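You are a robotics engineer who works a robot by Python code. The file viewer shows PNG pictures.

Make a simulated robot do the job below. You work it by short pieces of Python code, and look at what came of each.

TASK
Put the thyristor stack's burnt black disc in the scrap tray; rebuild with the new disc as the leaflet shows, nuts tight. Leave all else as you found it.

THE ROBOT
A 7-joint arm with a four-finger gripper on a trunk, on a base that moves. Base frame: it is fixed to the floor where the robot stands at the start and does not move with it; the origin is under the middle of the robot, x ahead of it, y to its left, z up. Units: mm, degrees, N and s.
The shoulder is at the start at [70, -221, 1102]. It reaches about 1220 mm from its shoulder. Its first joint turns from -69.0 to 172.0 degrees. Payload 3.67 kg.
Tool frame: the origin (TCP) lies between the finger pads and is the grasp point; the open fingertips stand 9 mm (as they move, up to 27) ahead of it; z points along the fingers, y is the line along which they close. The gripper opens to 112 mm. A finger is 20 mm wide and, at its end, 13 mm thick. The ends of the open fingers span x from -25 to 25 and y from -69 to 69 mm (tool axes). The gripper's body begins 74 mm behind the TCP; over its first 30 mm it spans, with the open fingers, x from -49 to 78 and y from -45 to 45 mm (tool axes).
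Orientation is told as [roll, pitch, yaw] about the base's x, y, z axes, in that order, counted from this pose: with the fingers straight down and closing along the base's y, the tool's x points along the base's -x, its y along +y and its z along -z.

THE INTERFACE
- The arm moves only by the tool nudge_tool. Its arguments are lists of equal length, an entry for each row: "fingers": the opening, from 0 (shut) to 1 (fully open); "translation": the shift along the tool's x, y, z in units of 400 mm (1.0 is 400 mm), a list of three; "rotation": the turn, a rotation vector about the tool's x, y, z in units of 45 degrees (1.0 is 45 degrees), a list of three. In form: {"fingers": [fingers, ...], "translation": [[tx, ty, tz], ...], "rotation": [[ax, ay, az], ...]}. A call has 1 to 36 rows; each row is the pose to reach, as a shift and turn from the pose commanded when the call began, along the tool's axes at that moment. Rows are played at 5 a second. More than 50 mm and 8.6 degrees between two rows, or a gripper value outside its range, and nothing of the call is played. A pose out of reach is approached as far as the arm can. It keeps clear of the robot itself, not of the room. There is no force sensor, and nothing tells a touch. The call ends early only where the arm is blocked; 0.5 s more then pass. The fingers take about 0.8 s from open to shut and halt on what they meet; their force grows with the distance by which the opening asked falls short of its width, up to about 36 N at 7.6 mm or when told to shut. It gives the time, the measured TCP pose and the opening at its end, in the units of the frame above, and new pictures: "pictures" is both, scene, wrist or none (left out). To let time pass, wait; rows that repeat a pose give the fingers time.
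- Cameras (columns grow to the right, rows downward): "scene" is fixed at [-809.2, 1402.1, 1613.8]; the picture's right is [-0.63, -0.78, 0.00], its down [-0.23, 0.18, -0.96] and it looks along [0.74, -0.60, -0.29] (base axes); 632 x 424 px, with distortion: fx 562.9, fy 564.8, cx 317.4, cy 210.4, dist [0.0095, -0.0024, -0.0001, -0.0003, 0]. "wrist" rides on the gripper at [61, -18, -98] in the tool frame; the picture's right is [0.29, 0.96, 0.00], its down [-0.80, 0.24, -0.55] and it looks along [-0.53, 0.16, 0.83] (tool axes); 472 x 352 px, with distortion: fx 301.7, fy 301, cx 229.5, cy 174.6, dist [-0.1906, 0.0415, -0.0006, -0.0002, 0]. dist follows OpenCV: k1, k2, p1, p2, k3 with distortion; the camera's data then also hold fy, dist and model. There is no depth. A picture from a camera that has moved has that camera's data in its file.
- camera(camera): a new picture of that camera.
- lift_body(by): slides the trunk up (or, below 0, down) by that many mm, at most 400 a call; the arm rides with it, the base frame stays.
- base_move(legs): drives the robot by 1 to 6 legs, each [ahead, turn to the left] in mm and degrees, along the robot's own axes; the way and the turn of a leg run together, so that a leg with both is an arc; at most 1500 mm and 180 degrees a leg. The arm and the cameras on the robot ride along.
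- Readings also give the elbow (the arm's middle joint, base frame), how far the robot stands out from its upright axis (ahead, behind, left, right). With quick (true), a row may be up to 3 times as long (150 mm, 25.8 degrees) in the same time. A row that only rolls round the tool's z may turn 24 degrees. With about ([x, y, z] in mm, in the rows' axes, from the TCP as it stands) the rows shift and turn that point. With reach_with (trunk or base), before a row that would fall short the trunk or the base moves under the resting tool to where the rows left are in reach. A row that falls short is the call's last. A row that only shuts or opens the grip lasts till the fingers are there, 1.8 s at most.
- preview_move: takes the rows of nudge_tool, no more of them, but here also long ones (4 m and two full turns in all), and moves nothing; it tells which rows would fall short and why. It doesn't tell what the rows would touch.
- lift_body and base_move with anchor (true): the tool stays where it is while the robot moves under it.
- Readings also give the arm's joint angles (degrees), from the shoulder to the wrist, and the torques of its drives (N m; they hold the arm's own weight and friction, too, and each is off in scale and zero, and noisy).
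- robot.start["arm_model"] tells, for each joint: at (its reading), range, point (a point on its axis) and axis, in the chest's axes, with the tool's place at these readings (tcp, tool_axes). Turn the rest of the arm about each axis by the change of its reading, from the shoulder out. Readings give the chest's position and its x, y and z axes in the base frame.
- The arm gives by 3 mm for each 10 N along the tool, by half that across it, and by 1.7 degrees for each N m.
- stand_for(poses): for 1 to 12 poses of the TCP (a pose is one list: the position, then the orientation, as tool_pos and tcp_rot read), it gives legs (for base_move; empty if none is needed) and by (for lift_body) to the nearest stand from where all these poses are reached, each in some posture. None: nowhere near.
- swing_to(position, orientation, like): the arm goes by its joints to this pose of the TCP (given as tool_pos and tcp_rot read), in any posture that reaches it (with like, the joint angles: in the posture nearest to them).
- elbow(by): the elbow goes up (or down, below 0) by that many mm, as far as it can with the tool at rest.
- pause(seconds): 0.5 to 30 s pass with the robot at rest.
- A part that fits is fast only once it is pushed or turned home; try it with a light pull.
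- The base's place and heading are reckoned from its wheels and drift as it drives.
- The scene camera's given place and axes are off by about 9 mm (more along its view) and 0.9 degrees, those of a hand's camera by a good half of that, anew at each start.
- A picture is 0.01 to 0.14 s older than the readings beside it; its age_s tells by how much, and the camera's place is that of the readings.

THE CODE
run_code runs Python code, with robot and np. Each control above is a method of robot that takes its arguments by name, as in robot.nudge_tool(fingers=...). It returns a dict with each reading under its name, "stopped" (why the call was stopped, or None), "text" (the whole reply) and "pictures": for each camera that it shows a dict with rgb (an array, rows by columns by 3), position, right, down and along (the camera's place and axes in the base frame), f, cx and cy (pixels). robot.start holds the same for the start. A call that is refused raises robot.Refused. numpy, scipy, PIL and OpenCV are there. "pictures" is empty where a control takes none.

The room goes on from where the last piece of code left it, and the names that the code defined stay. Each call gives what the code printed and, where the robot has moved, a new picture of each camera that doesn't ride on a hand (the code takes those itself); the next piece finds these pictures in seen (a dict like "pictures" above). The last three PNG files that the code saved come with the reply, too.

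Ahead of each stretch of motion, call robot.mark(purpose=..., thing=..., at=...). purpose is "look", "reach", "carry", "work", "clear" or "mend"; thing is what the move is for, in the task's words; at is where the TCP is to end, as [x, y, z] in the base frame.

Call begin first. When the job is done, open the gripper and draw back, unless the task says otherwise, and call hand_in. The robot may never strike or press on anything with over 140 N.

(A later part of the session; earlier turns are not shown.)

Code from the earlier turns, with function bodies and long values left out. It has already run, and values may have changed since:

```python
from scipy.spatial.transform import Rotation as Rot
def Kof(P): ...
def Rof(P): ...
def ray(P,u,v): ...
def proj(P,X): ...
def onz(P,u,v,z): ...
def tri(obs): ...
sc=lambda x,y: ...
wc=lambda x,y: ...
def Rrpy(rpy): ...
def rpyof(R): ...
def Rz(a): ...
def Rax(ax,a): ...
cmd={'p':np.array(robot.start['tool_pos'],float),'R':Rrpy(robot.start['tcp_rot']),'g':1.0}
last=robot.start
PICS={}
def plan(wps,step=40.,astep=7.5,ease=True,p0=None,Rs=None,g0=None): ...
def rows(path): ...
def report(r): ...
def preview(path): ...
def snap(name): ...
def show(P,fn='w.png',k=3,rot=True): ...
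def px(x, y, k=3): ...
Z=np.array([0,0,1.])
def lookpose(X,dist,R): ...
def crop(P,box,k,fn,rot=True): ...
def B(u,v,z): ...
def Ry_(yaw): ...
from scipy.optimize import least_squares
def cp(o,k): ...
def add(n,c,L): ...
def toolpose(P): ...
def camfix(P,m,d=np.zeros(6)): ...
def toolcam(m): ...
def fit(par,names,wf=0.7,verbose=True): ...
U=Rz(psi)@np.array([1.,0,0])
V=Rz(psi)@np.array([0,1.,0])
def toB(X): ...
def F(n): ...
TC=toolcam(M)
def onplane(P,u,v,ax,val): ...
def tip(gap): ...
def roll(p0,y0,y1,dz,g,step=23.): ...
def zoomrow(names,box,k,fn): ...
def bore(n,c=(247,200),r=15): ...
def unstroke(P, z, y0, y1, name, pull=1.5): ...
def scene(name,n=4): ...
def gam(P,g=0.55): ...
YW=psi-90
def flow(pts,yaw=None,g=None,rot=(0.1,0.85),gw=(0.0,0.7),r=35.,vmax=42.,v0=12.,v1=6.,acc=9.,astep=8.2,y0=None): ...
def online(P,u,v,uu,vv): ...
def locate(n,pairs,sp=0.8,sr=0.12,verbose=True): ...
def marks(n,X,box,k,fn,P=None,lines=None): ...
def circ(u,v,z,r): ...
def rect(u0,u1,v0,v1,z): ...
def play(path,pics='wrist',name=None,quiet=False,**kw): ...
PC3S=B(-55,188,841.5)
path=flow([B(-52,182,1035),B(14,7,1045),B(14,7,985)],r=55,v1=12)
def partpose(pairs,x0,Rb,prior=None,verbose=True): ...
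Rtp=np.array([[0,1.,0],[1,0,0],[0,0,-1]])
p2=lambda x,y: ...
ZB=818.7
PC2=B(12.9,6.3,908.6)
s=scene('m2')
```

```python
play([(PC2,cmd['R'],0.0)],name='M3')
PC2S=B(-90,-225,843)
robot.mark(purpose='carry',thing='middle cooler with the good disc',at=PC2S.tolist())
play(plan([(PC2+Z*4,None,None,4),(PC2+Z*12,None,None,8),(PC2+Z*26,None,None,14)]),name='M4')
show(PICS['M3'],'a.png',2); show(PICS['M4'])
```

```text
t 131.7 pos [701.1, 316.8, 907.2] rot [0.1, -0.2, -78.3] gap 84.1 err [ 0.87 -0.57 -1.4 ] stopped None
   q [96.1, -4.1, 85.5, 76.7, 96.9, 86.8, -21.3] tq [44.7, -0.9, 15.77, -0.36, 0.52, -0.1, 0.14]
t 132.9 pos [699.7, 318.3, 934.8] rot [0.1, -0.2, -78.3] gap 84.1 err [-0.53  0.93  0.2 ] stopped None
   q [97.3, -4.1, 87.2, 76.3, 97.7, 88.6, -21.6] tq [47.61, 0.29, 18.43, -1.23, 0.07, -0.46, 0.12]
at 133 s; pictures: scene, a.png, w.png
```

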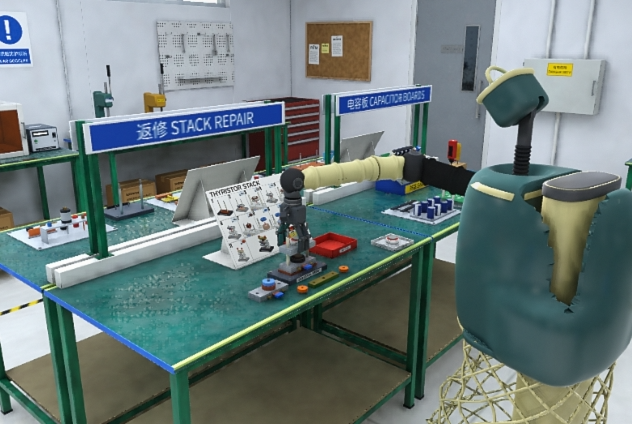

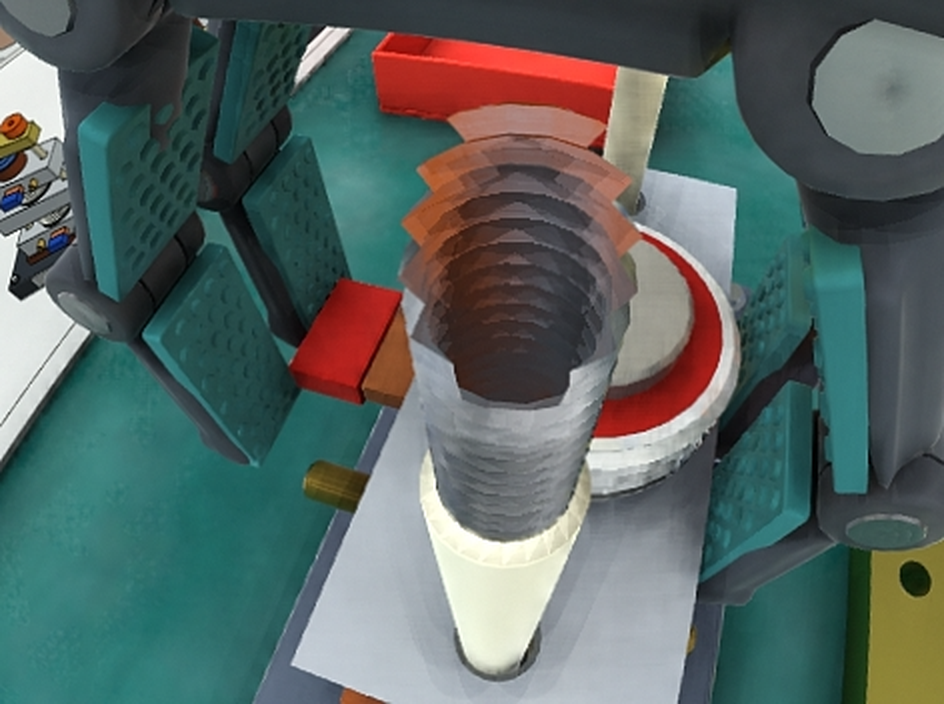

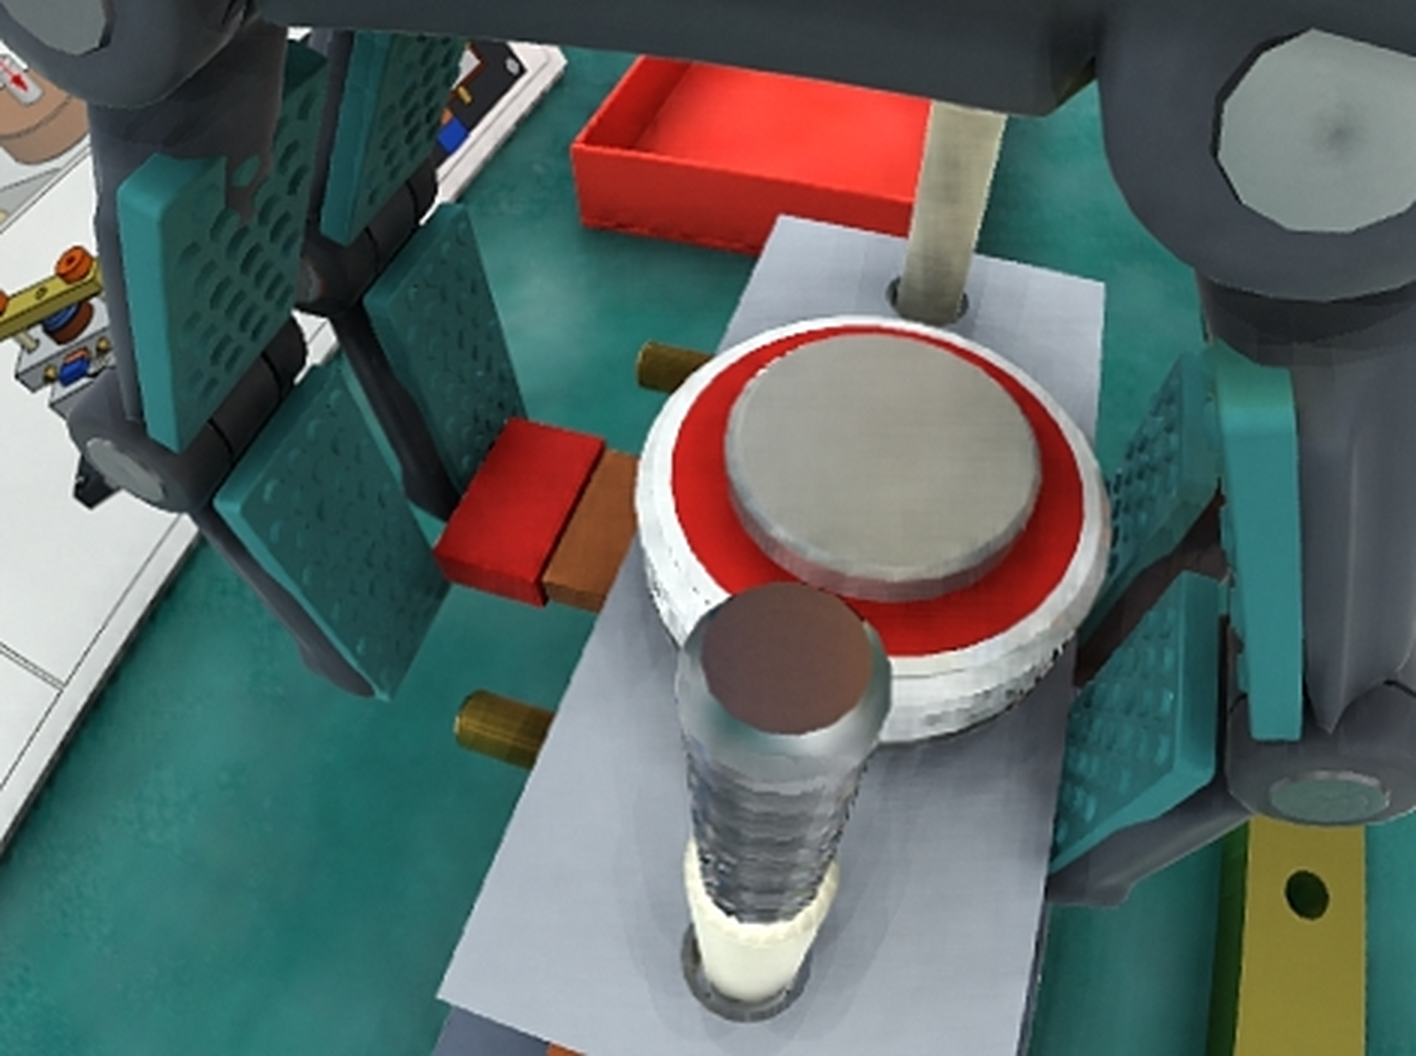

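```python
o2,R2=partpose([((27.9,-63.9,0),px(779,214)),((-27.9,-63.9,0),px(1105,283)),((27.9,63.9,0),px(439,997)),((0,50,0),px(745,958)),((55.9,-12.9,-6.3),px(510,418)),((55.9,12.9,-6.3),px(434,549)),((40.1,-12.9,-6.3),px(605,437))],np.array([-7,-14,4.]),Rtp)
play(flow([PC2+Z*122],vmax=20,v0=12,v1=12),name='M5')
zs=ZB+20+o2[2]-0.2; print(zs)
PC2S=B(-90,-225,zs)
path=flow([PC2+Z*140,B(-90,-225,1045),B(-90,-225,zs+8)],r=60,vmax=36,v0=10,v1=7,acc=6)+[(PC2S+Z*3,Ry_(YW),0),(PC2S,Ry_(YW),0)]
preview(path); play(path,name='M6'); show(PICS['M5'],'a.png'); show(PICS['M6']); print(toB(toolpose(PICS['M6'])[0]))
```

```text
origin [ -6.37 -13.77   4.4 ] rot [-0.01 -0.33  0.33] res [-0.3  0.2  0.2 -0.   0.1 -0.1  0.   0.6 -0.1  0.8  0.9 -1.4 -0.5 -0.5]
t 134.6 pos [702.3, 319.1, 1030.0] rot [0.1, -0.1, -78.3] gap 84.1 err [ 2.07  1.73 -0.6 ] stopped None
   q [102.8, -4.6, 90.9, 73.6, 102.2, 93.6, -23.1] tq [48.23, 5.56, 17.93, -1.7, -0.03, 0.06, 0.18]
842.9028876493259
every row is in reach
t 138.8 pos [648.8, 70.4, 841.9] rot [-0.5, 0.0, -78.4] gap 84.1 err [ 2.63  0.35 -1.  ] stopped None
   q [91.7, 24.0, 83.6, 107.7, 90.1, 84.2, -18.0] tq [47.5, -1.58, 19.35, 1.74, 0.22, 0.23, 0.09]
[ -88.43 -225.12  842.03]
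at 139 s; pictures: scene, a.png, w.png
```

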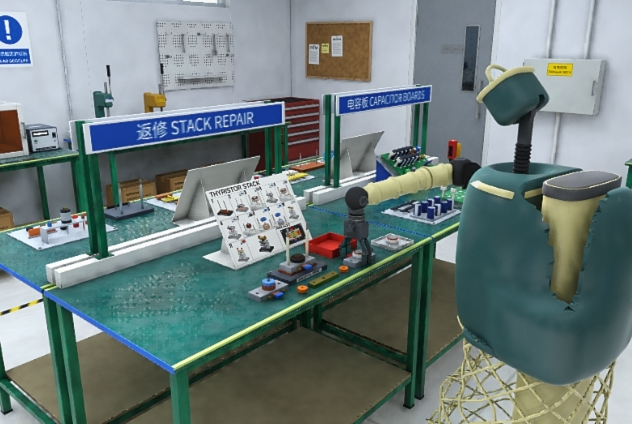

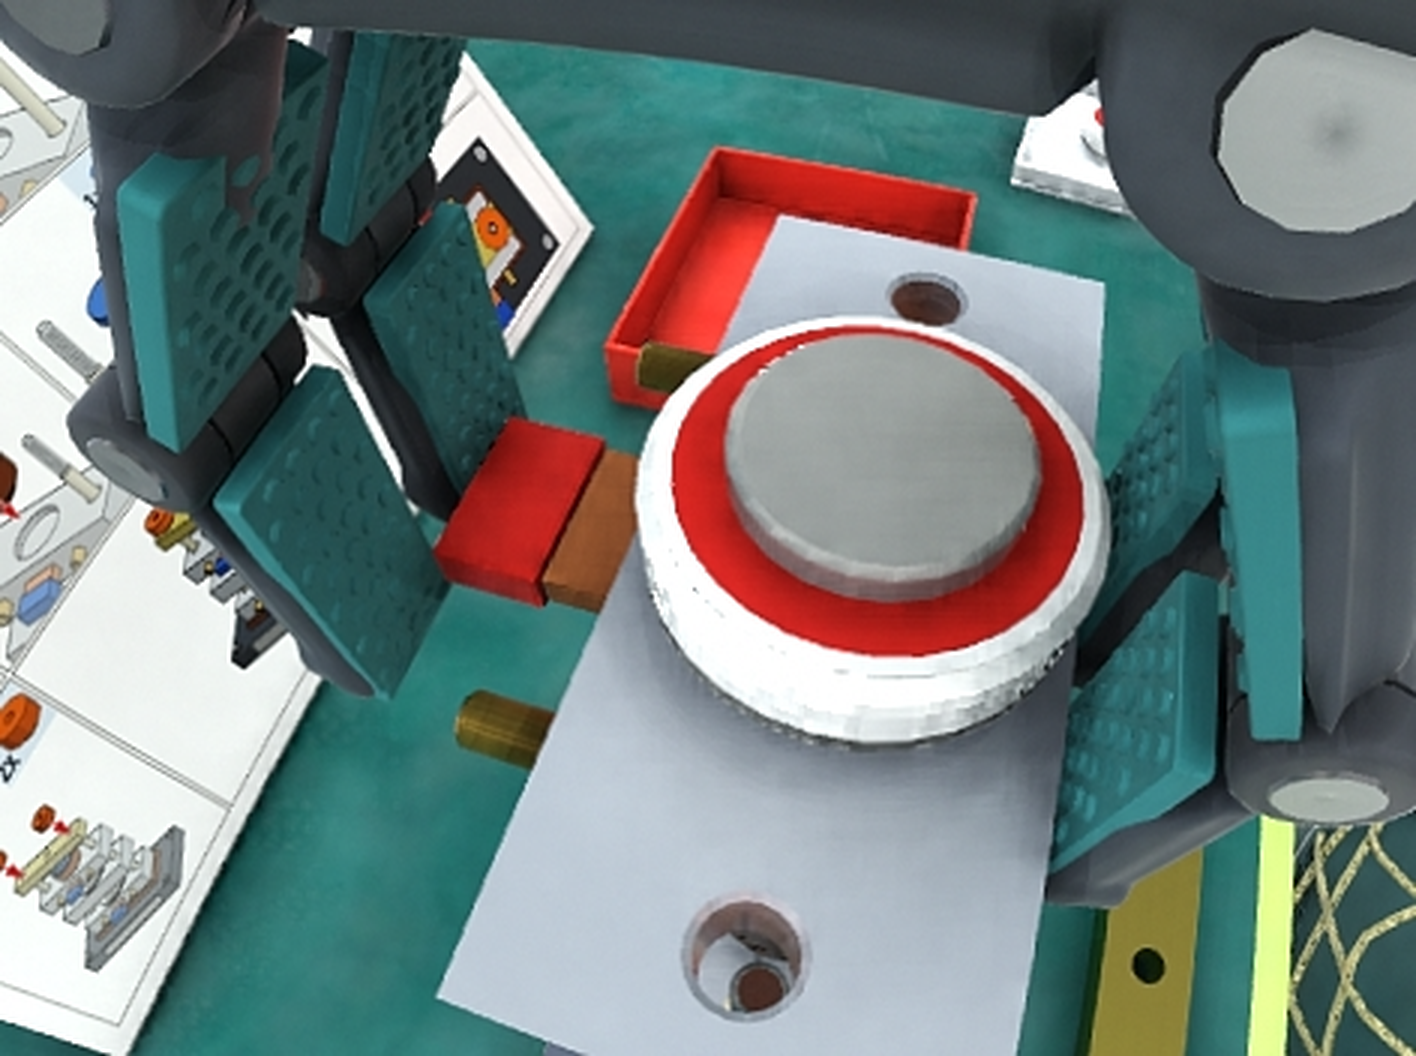

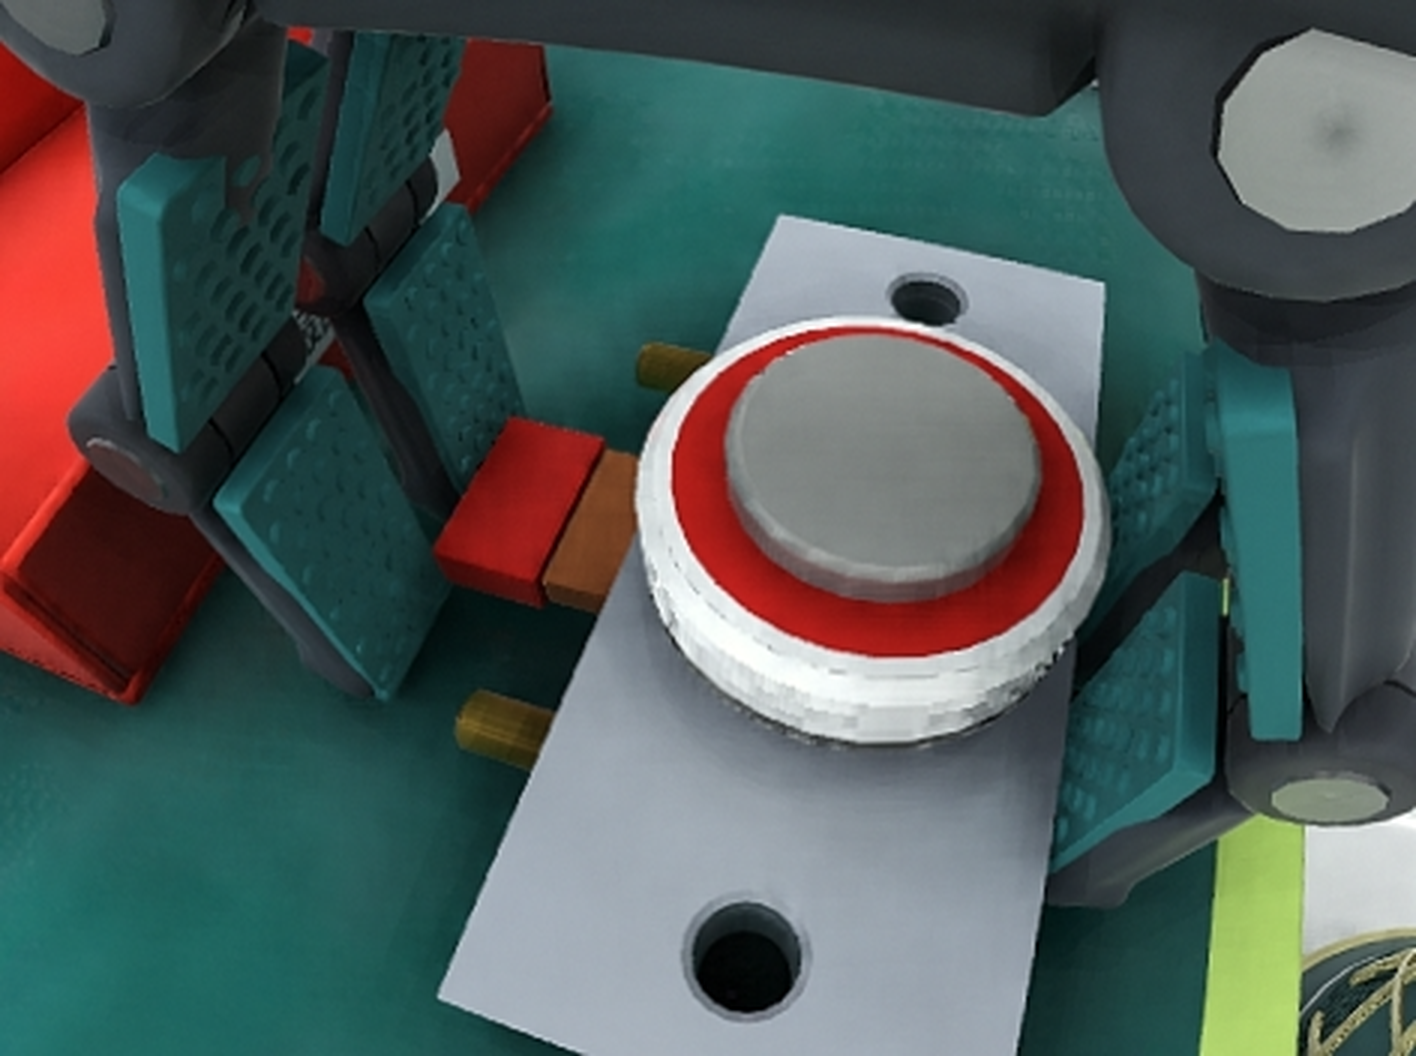

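```python
play([(PC2S,Ry_(YW),97/112)],name='M7')
YD=YW+10; RD=Ry_(YD); SH=9.
def discpose(u,v,z,sh=SH): return B(u,v,z)+RD[:,0]*sh
robot.mark(purpose='reach',thing='burnt black disc',at=discpose(0,0,898).tolist())
pd=discpose(-1,-0.7,0)
path=flow([B(-85,-215,1040),pd+Z*1052,pd+Z*965],yaw=(YW,YD),rot=(0.2,0.7),g=68/112,gw=(0.25,0.7),r=55,v1=12); preview(path)
play(path,name='D1'); show(PICS['M7'],'a.png',2); show(PICS['D1'])
```

```text
t 139.5 pos [648.9, 70.5, 844.1] rot [-0.4, -0.1, -78.3] gap 96.7 err [2.73 0.45 1.2 ] stopped None
   q [91.7, 24.0, 83.6, 107.7, 90.2, 84.3, -18.1] tq [41.88, -0.63, 16.56, 0.15, -0.07, 0.18, 0.04]
every row is in reach
t 142.7 pos [686.0, 317.0, 964.2] rot [-0.5, 0.1, -68.2] gap 67.6 err [ 1.29  0.93 -0.8 ] stopped None
   q [98.6, -3.7, 89.2, 77.8, 99.1, 90.8, -30.2] tq [45.27, 3.74, 16.08, 0.42, 0.03, 0.0, 0.18]
at 143 s; pictures: scene, a.png, w.png
```

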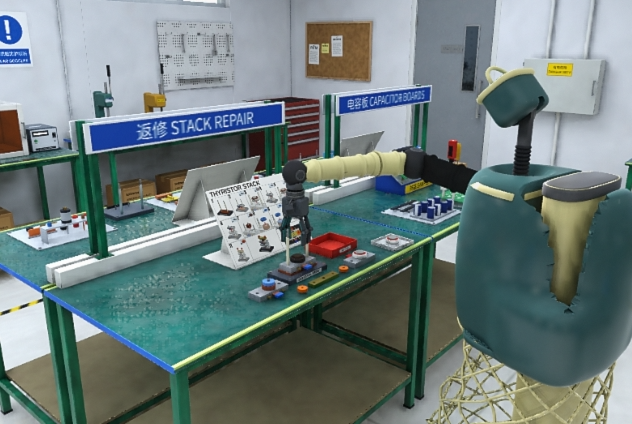

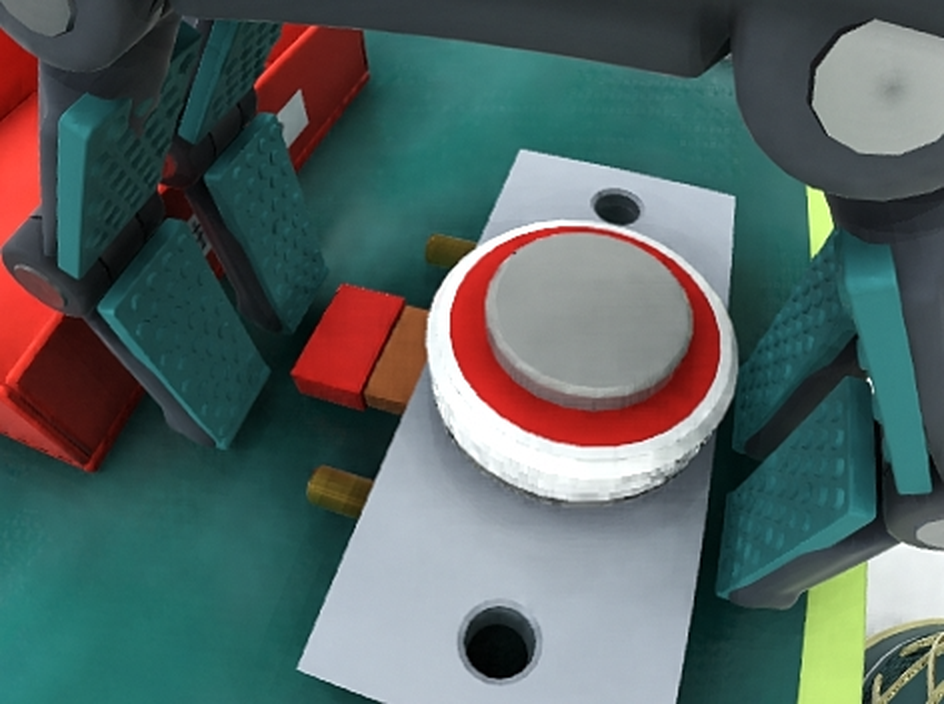

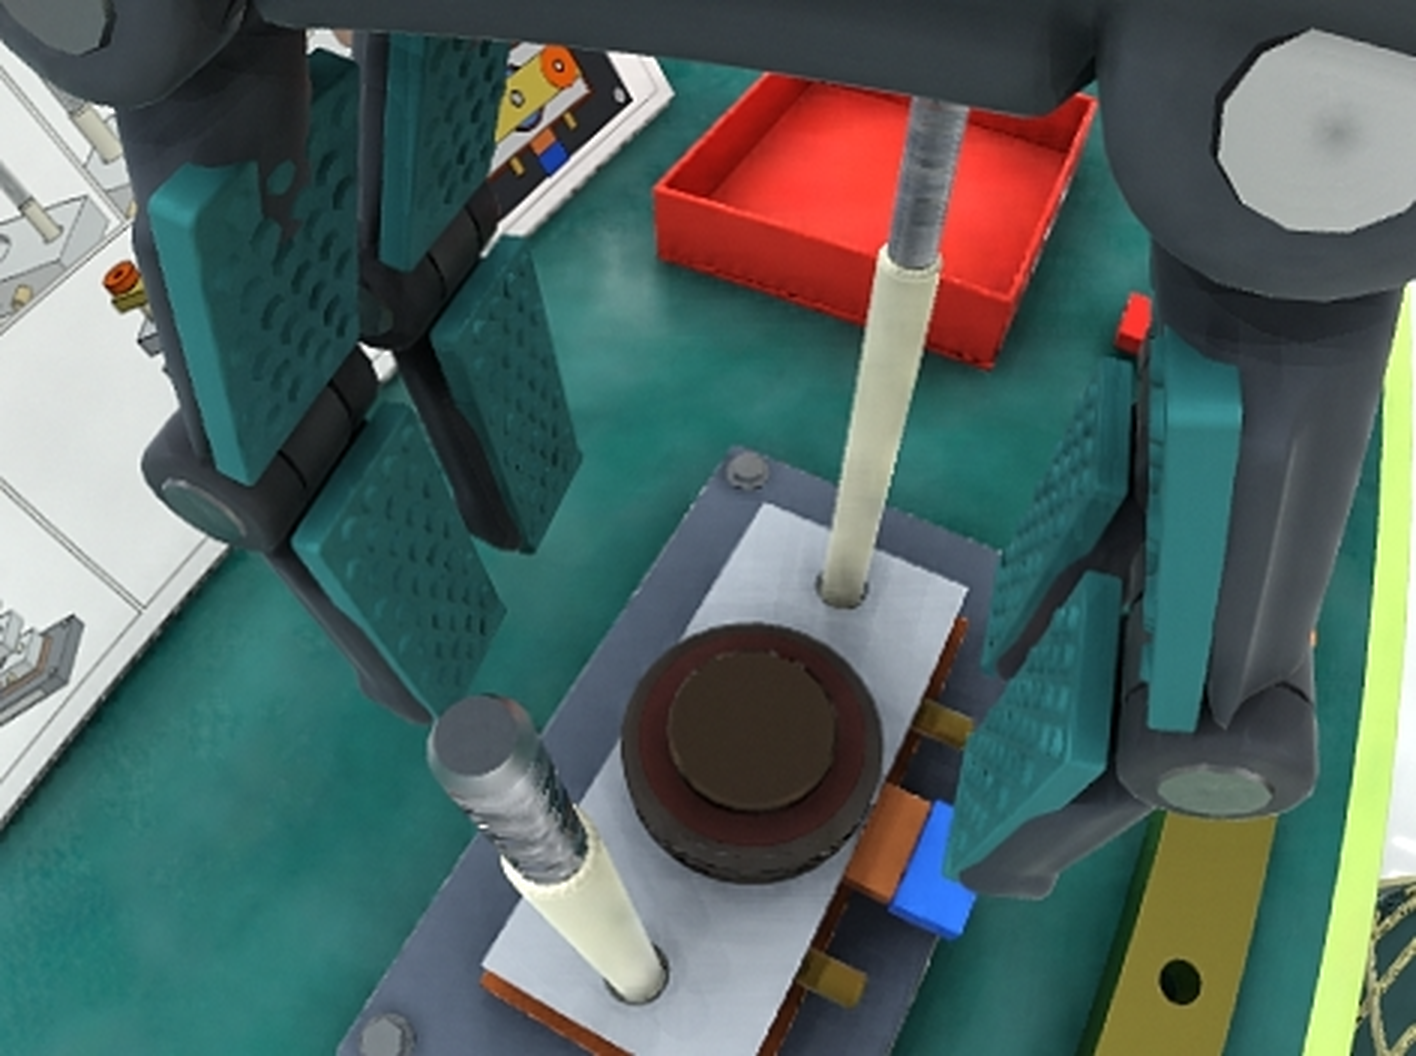

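```python
p,R=locate('D1',[((0,49.9,997.1),px(477,735)),((27.9,-63.9,866.8),px(766,502)),((-27.9,-63.9,866.8),px(968,590)),((27.9,63.9,866.8),px(482,966)),((45,-89.7,841.2),px(747,467)),((45,89.7,841.2),px(385,1038)),((-55.9,12.9,860.5),px(958,931))])
print(toB(cmd['p']),toB(p)-toB(cmd['p']))
marks('D1',None,(130,140,340,352),6,'a.png',lines=[circ(0,49.9,997.1,3),circ(0,0,887.6,17),circ(0,0,882.6,27),circ(0,0,882.6,23),circ(0,0,867.6,27),rect(-27.9,27.9,-63.9,63.9,866.8)])
```

```text
D1 tool [ -0.6    9.08 965.1 ] rpy [ -0.47  -0.01 -68.1 ] d [-0.38 -0.26  1.4  -0.09  0.02  0.3 ] res [-0.  -0.   0.7  0.3  0.2  1.3  0.   1.  -0.  -0.3 -0.2 -0.2 -0.8 -1. ]
[ -2.56   8.16 965.  ] [1.97 0.91 0.1 ]
at 143 s; pictures: a.png
```

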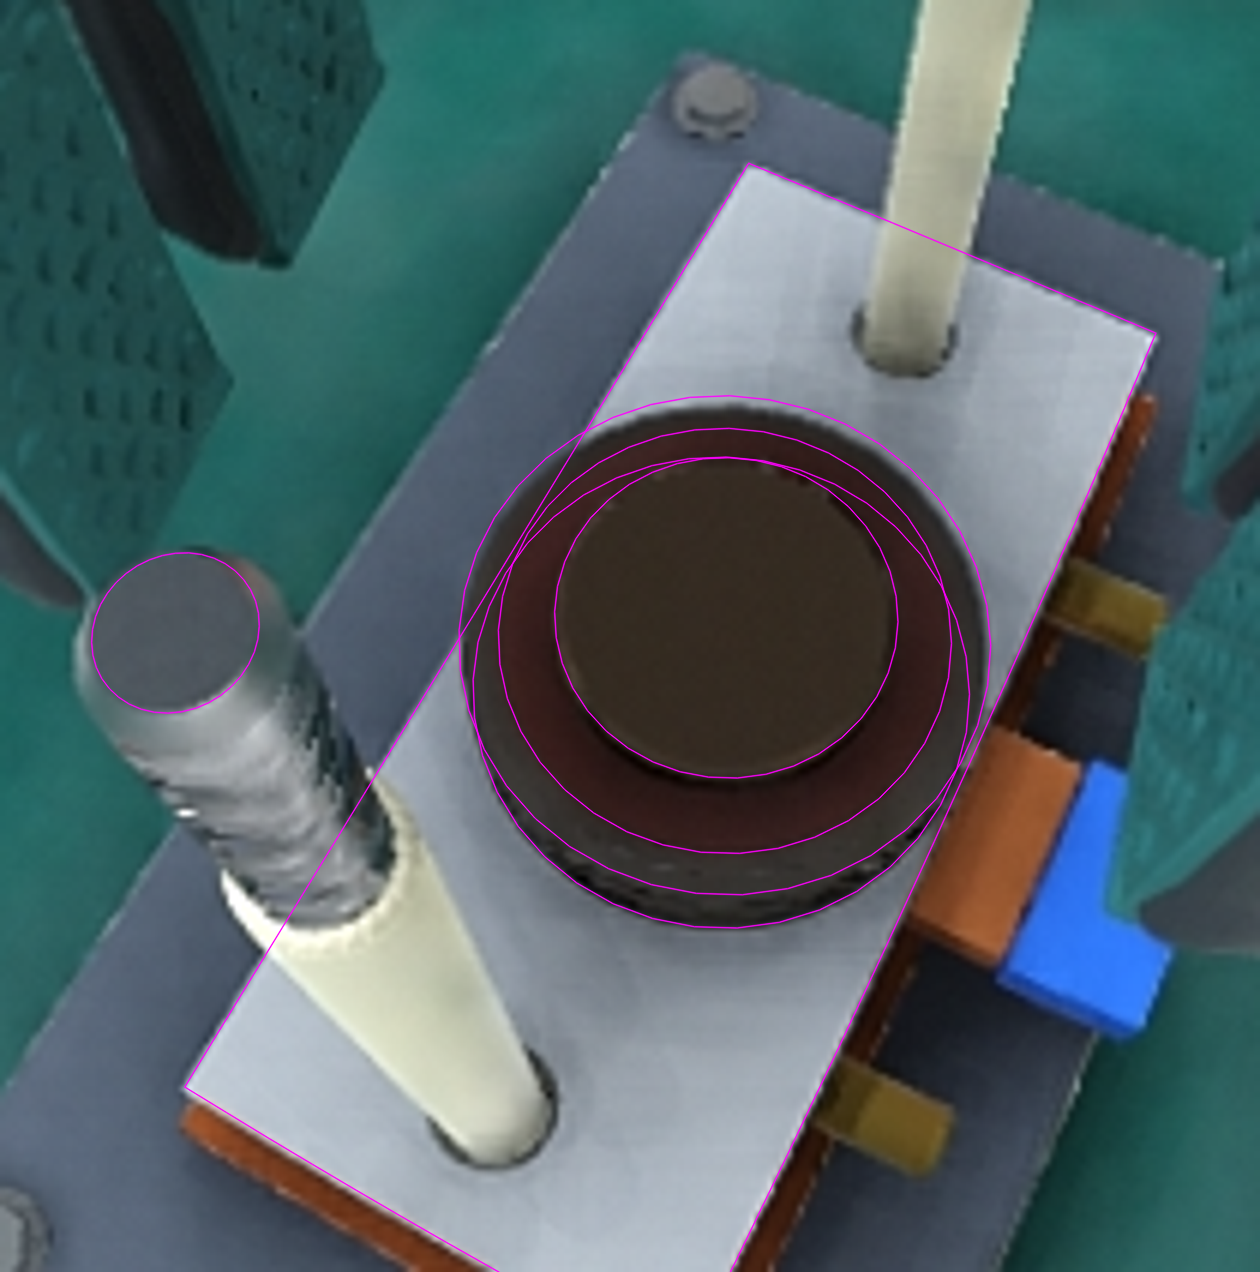

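```python
cmd['R']=Rot.from_euler('xyz',[-0.25,-0.08,0.1],degrees=True).as_matrix()@cmd['R']
cmd['p']=cmd['p']+U*1.6+V*0.8
PD=discpose(0,0,897.2)
path=[(p,RD,g) for p,R,g in flow([discpose(0,0,945),PD],r=10,vmax=18,v0=12,v1=4,acc=5)]
play(path,name='D2'); print(toB(toolpose(PICS['D2'])[0]),toB(PD),rpyof(toolpose(PICS['D2'])[1]))
ok=abs(toolpose(PICS['D2'])[0][2]+last['tool_pos'][2]-2*897.2)<3.5
print(ok)
if ok: play([(PD,RD,0.0)],name='D3'); show(PICS['D3'])
show(PICS['D2'],'a.png',2)
```

```text
t 144.1 pos [685.8, 318.3, 895.4] rot [-0.1, 0.4, -68.3] gap 67.6 err [ 0.25  1.34 -1.8 ] stopped None
   q [95.1, -3.6, 85.9, 78.9, 96.1, 86.4, -29.6] tq [46.39, 2.01, 17.48, 0.17, -0.03, -0.11, 0.19]
[ -1.26  11.03 896.03] [ -1.56   8.86 897.2 ] [ -0.14   0.3  -68.3 ]
True
t 145.1 pos [685.9, 318.3, 895.6] rot [-0.3, 0.4, -68.4] gap 53.0 err [ 0.35  1.34 -1.6 ] stopped None
   q [95.0, -3.6, 86.0, 78.8, 96.2, 86.5, -29.7] tq [45.04, 1.45, 14.55, -1.37, -0.05, 0.12, 0.02]
at 145 s; pictures: scene, w.png, a.png
```

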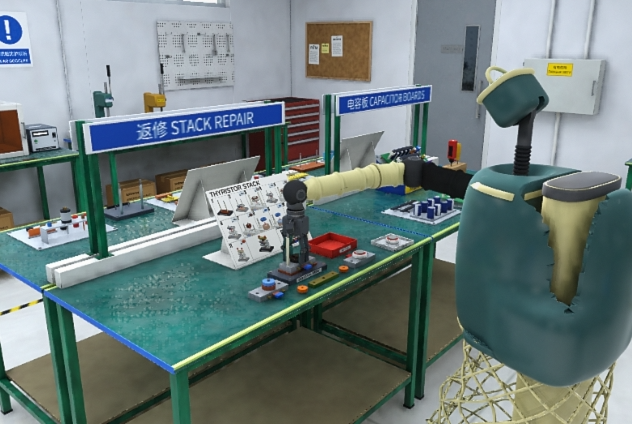

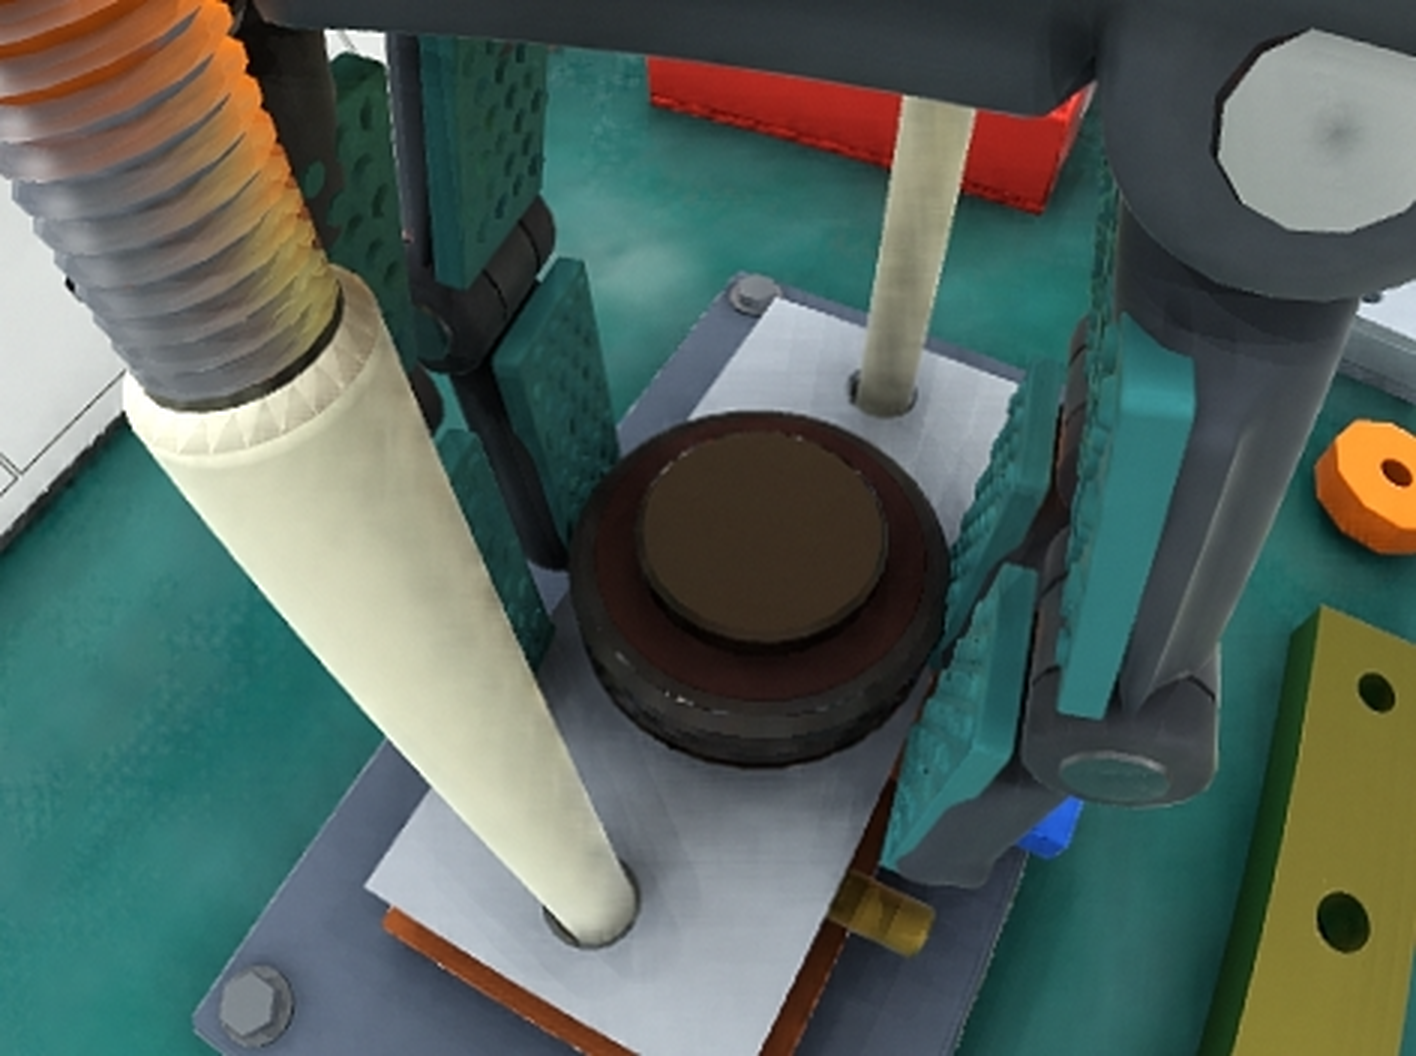

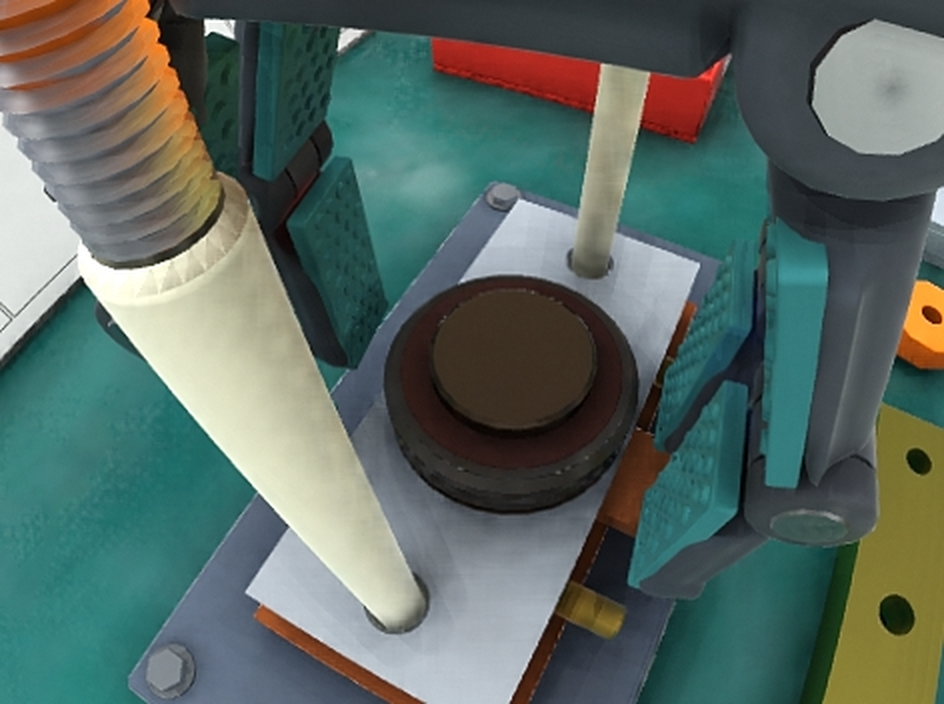

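```python
locate('D3',[((0,50,866.8),px(591,903)),((27.9,-63.9,866.8),px(779,296)),((27.9,63.9,866.8),px(364,885)),((45,-89.7,841.2),px(754,292)),((45,89.7,841.2),px(251,1001)),((0,-50,866.8),px(883,393))])
rim=[tri([(F('T1'),*px(657,104)),(F('M1'),*px(714,68)),(F('K1'),*px(678,133))])[0], tri([(F('T1'),*px(923,146)),(F('B'),*px(82,622))])[0], tri([(F('T1'),*px(865,360)),(F('B'),*px(388,653))])[0], tri([(F('T1'),*px(531,293)),(F('B'),*px(295,988))])[0]]
print(toB(np.array(rim)))
print('floor',toB(tri([(F('T1'),*px(905,194)),(F('B'),*px(115,655))])[0]))
robot.mark(purpose='carry',thing='burnt black disc',at=discpose(63,-264,856).tolist())
play(flow([PD+Z*143],vmax=26,v0=5,v1=14,acc=6),name='D4'); show(PICS['D4'])
```

```text
D3 tool [ -0.96   9.52 897.06] rpy [ -0.21   0.38 -67.88] d [-0.35 -0.89  1.63 -0.    0.01  0.44] res [-0.1  0.6  0.5 -0.5 -0.3 -0.7 -0.5  0.2  0.5 -0.1  0.1  0.5]
[[ 127.45 -327.4   861.63]
 [  -4.92 -347.74  849.94]
 [  -7.08 -187.52  851.57]
 [ 131.36 -185.76  853.7 ]]
floor [  -0.71 -343.26  823.38]
t 147.2 pos [686.8, 316.8, 1038.9] rot [-0.2, 0.4, -68.4] gap 53.0 err [ 1.25 -0.16 -1.3 ] stopped None
   q [102.9, -4.0, 92.3, 75.7, 102.5, 94.2, -31.3] tq [46.52, 5.2, 16.16, -1.84, 0.03, -0.07, 0.02]
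at 147 s; pictures: scene, w.png
```

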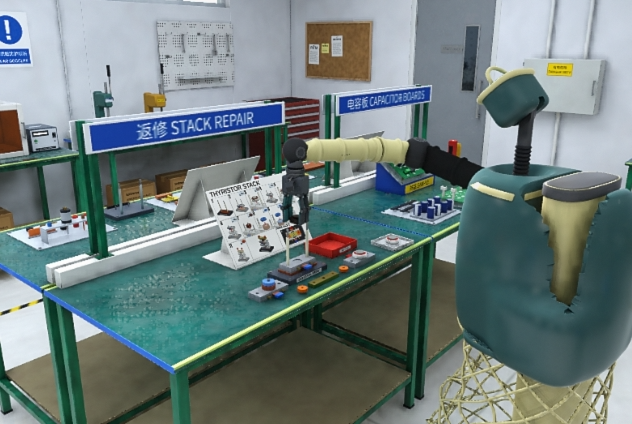

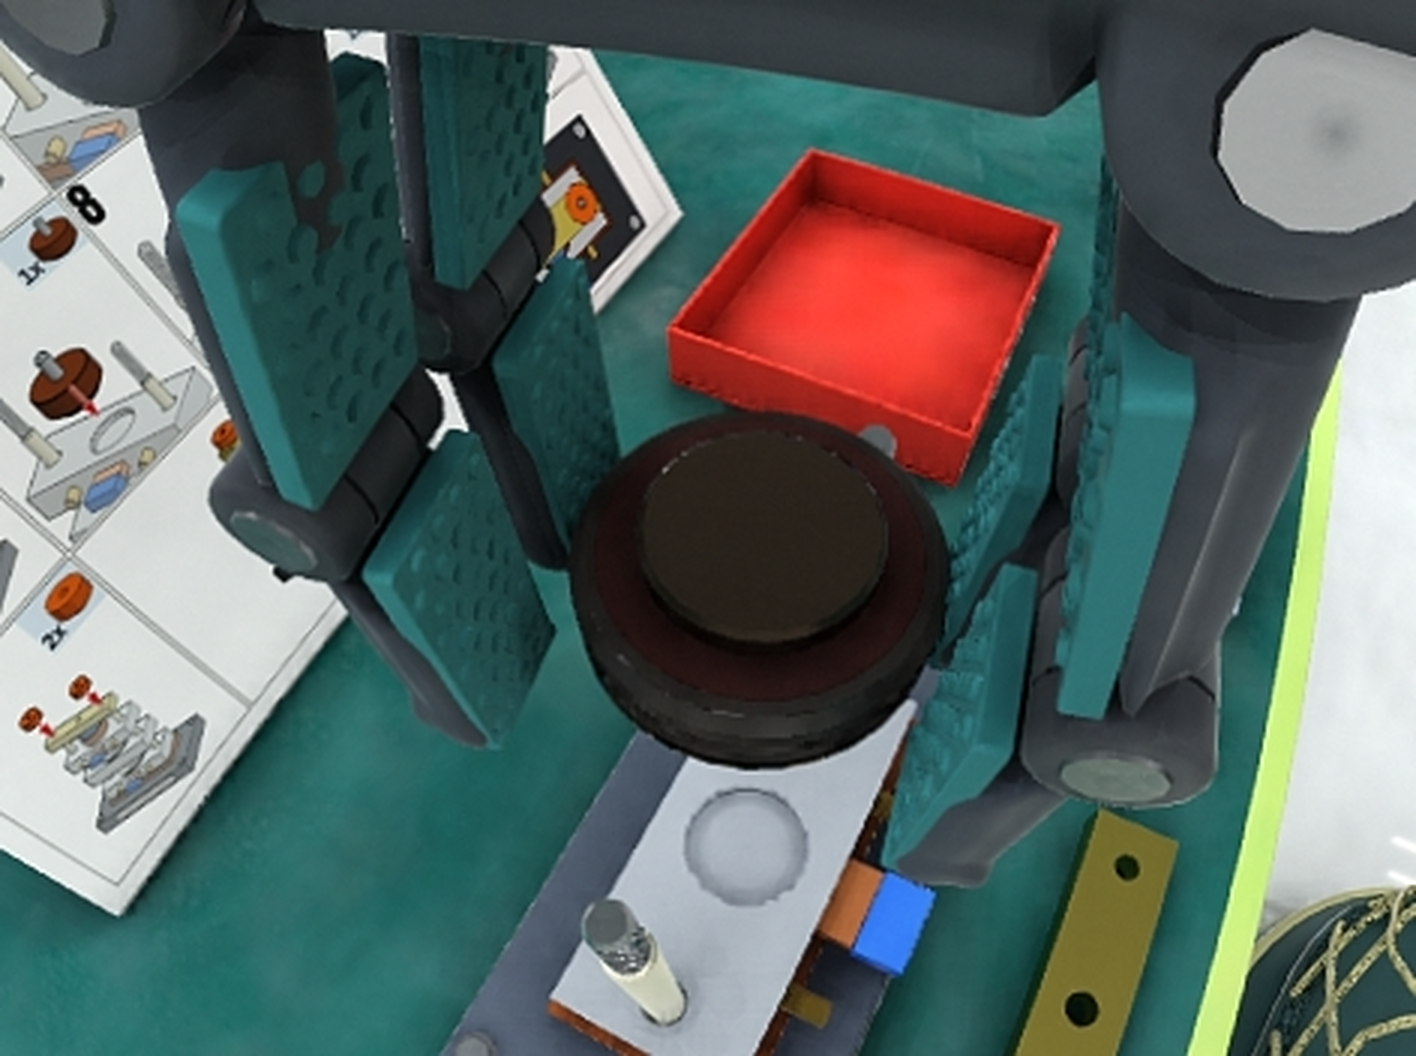

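```python
PT=discpose(62,-266,856)
path=flow([PD+Z*158,discpose(62,-266,1030),PT+Z*9],r=65,vmax=42,v0=12,v1=8,acc=8)+[(PT+Z*3,RD,0),(PT,RD,0)]
preview(path); play(path,name='D5')
play([(PT,RD,66/112)],name='D6')
show(PICS['D5'],'a.png',2); show(PICS['D6'],'b.png',2)
print(toB(onz(F('T4'),*px(1075,100),843.5)),toB(onz(F('B'),*px(0,470),840)))
for n,pp in [('T4',(961,175)),('T4',(1140,222)),('T1',(968,140)),('K1',(982,170)),('B',(30,603)),('N3',(88,378))]: print(n,toB(onz(F(n),*px(*pp),ZB)))
```

```text
every row is in reach
t 150.7 pos [801.2, 68.2, 856.3] rot [-0.3, 0.4, -68.3] gap 53.0 err [ 1.2  -0.77  0.3 ] stopped None
   q [91.3, 18.8, 85.4, 85.0, 92.1, 85.9, -45.7] tq [46.96, -0.08, 15.39, 0.81, -0.2, 0.06, -0.11]
t 151.5 pos [799.4, 68.6, 854.7] rot [-0.2, 0.4, -68.4] gap 66.5 err [-0.6  -0.37 -1.3 ] stopped None
   q [91.2, 18.9, 85.4, 85.1, 92.0, 85.7, -45.7] tq [48.4, -0.96, 15.99, 0.85, -0.09, 0.06, 0.19]
[ -83.48 -490.11  843.5 ] [ -96.56 -468.04  840.  ]
T4 [ -24.9  -418.01  818.7 ]
T4 [-131.02 -410.61  818.7 ]
T1 [ -25.11 -413.59  818.7 ]
K1 [ -24.91 -413.09  818.7 ]
B [ -26.15 -418.32  818.7 ]
N3 [-143.1  -408.48  818.7 ]
at 152 s; pictures: scene, a.png, b.png
```

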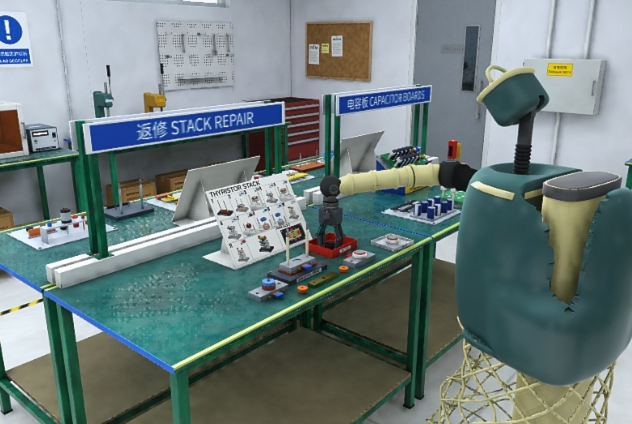

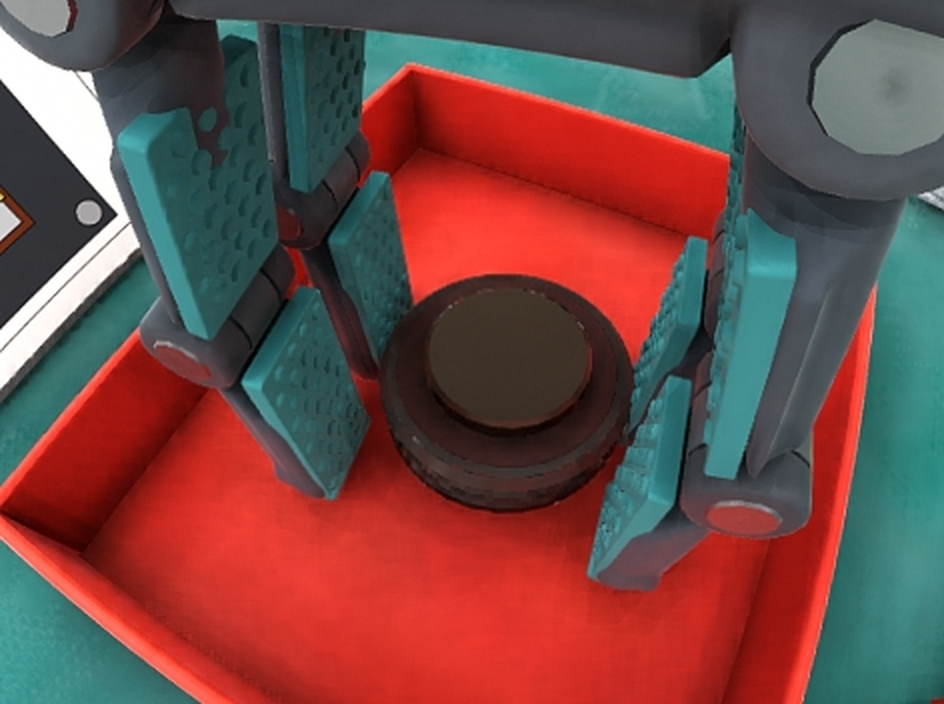

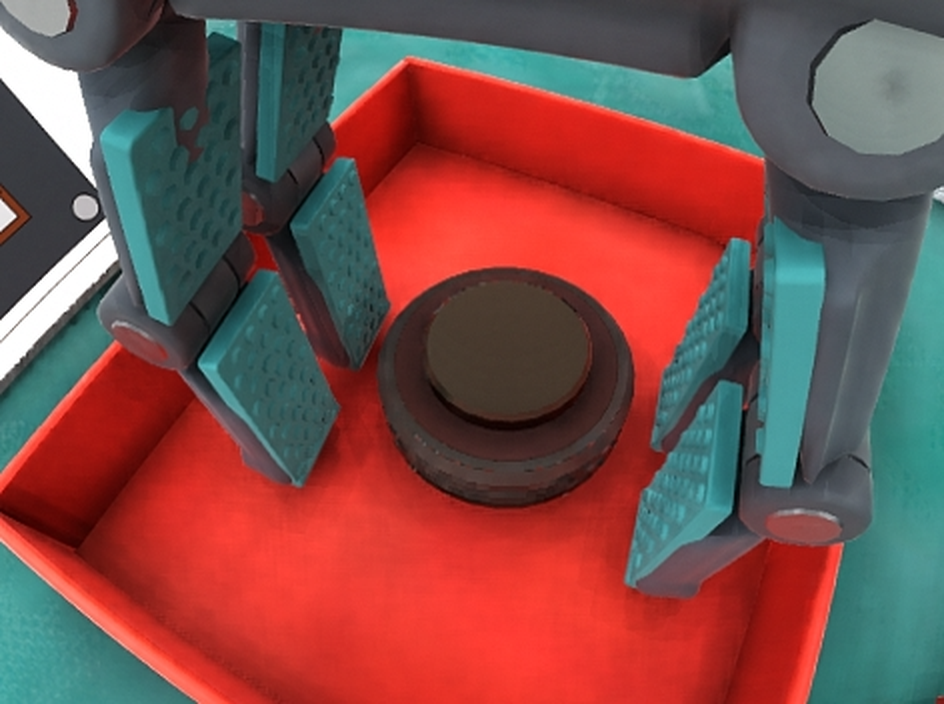

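```python
robot.mark(purpose='reach',thing='new disc',at=discpose(-88,-476,856).tolist())
path=flow([PT+Z*85,discpose(-88,-476,945),discpose(-88,-476,900)],g=70/112,r=45,v1=12); preview(path)
play(path,name='E1'); show(PICS['E1'])
```

```text
every row is in reach
t 154.2 pos [696.0, -165.7, 898.4] rot [-0.2, 0.2, -68.3] gap 70.1 err [ 0.49  1.3  -1.6 ] stopped None
   q [94.1, 47.4, 86.6, 110.9, 92.7, 88.7, -48.3] tq [38.34, -2.13, 16.64, 0.28, -0.15, -0.09, 0.03]
at 154 s; pictures: scene, w.png
```

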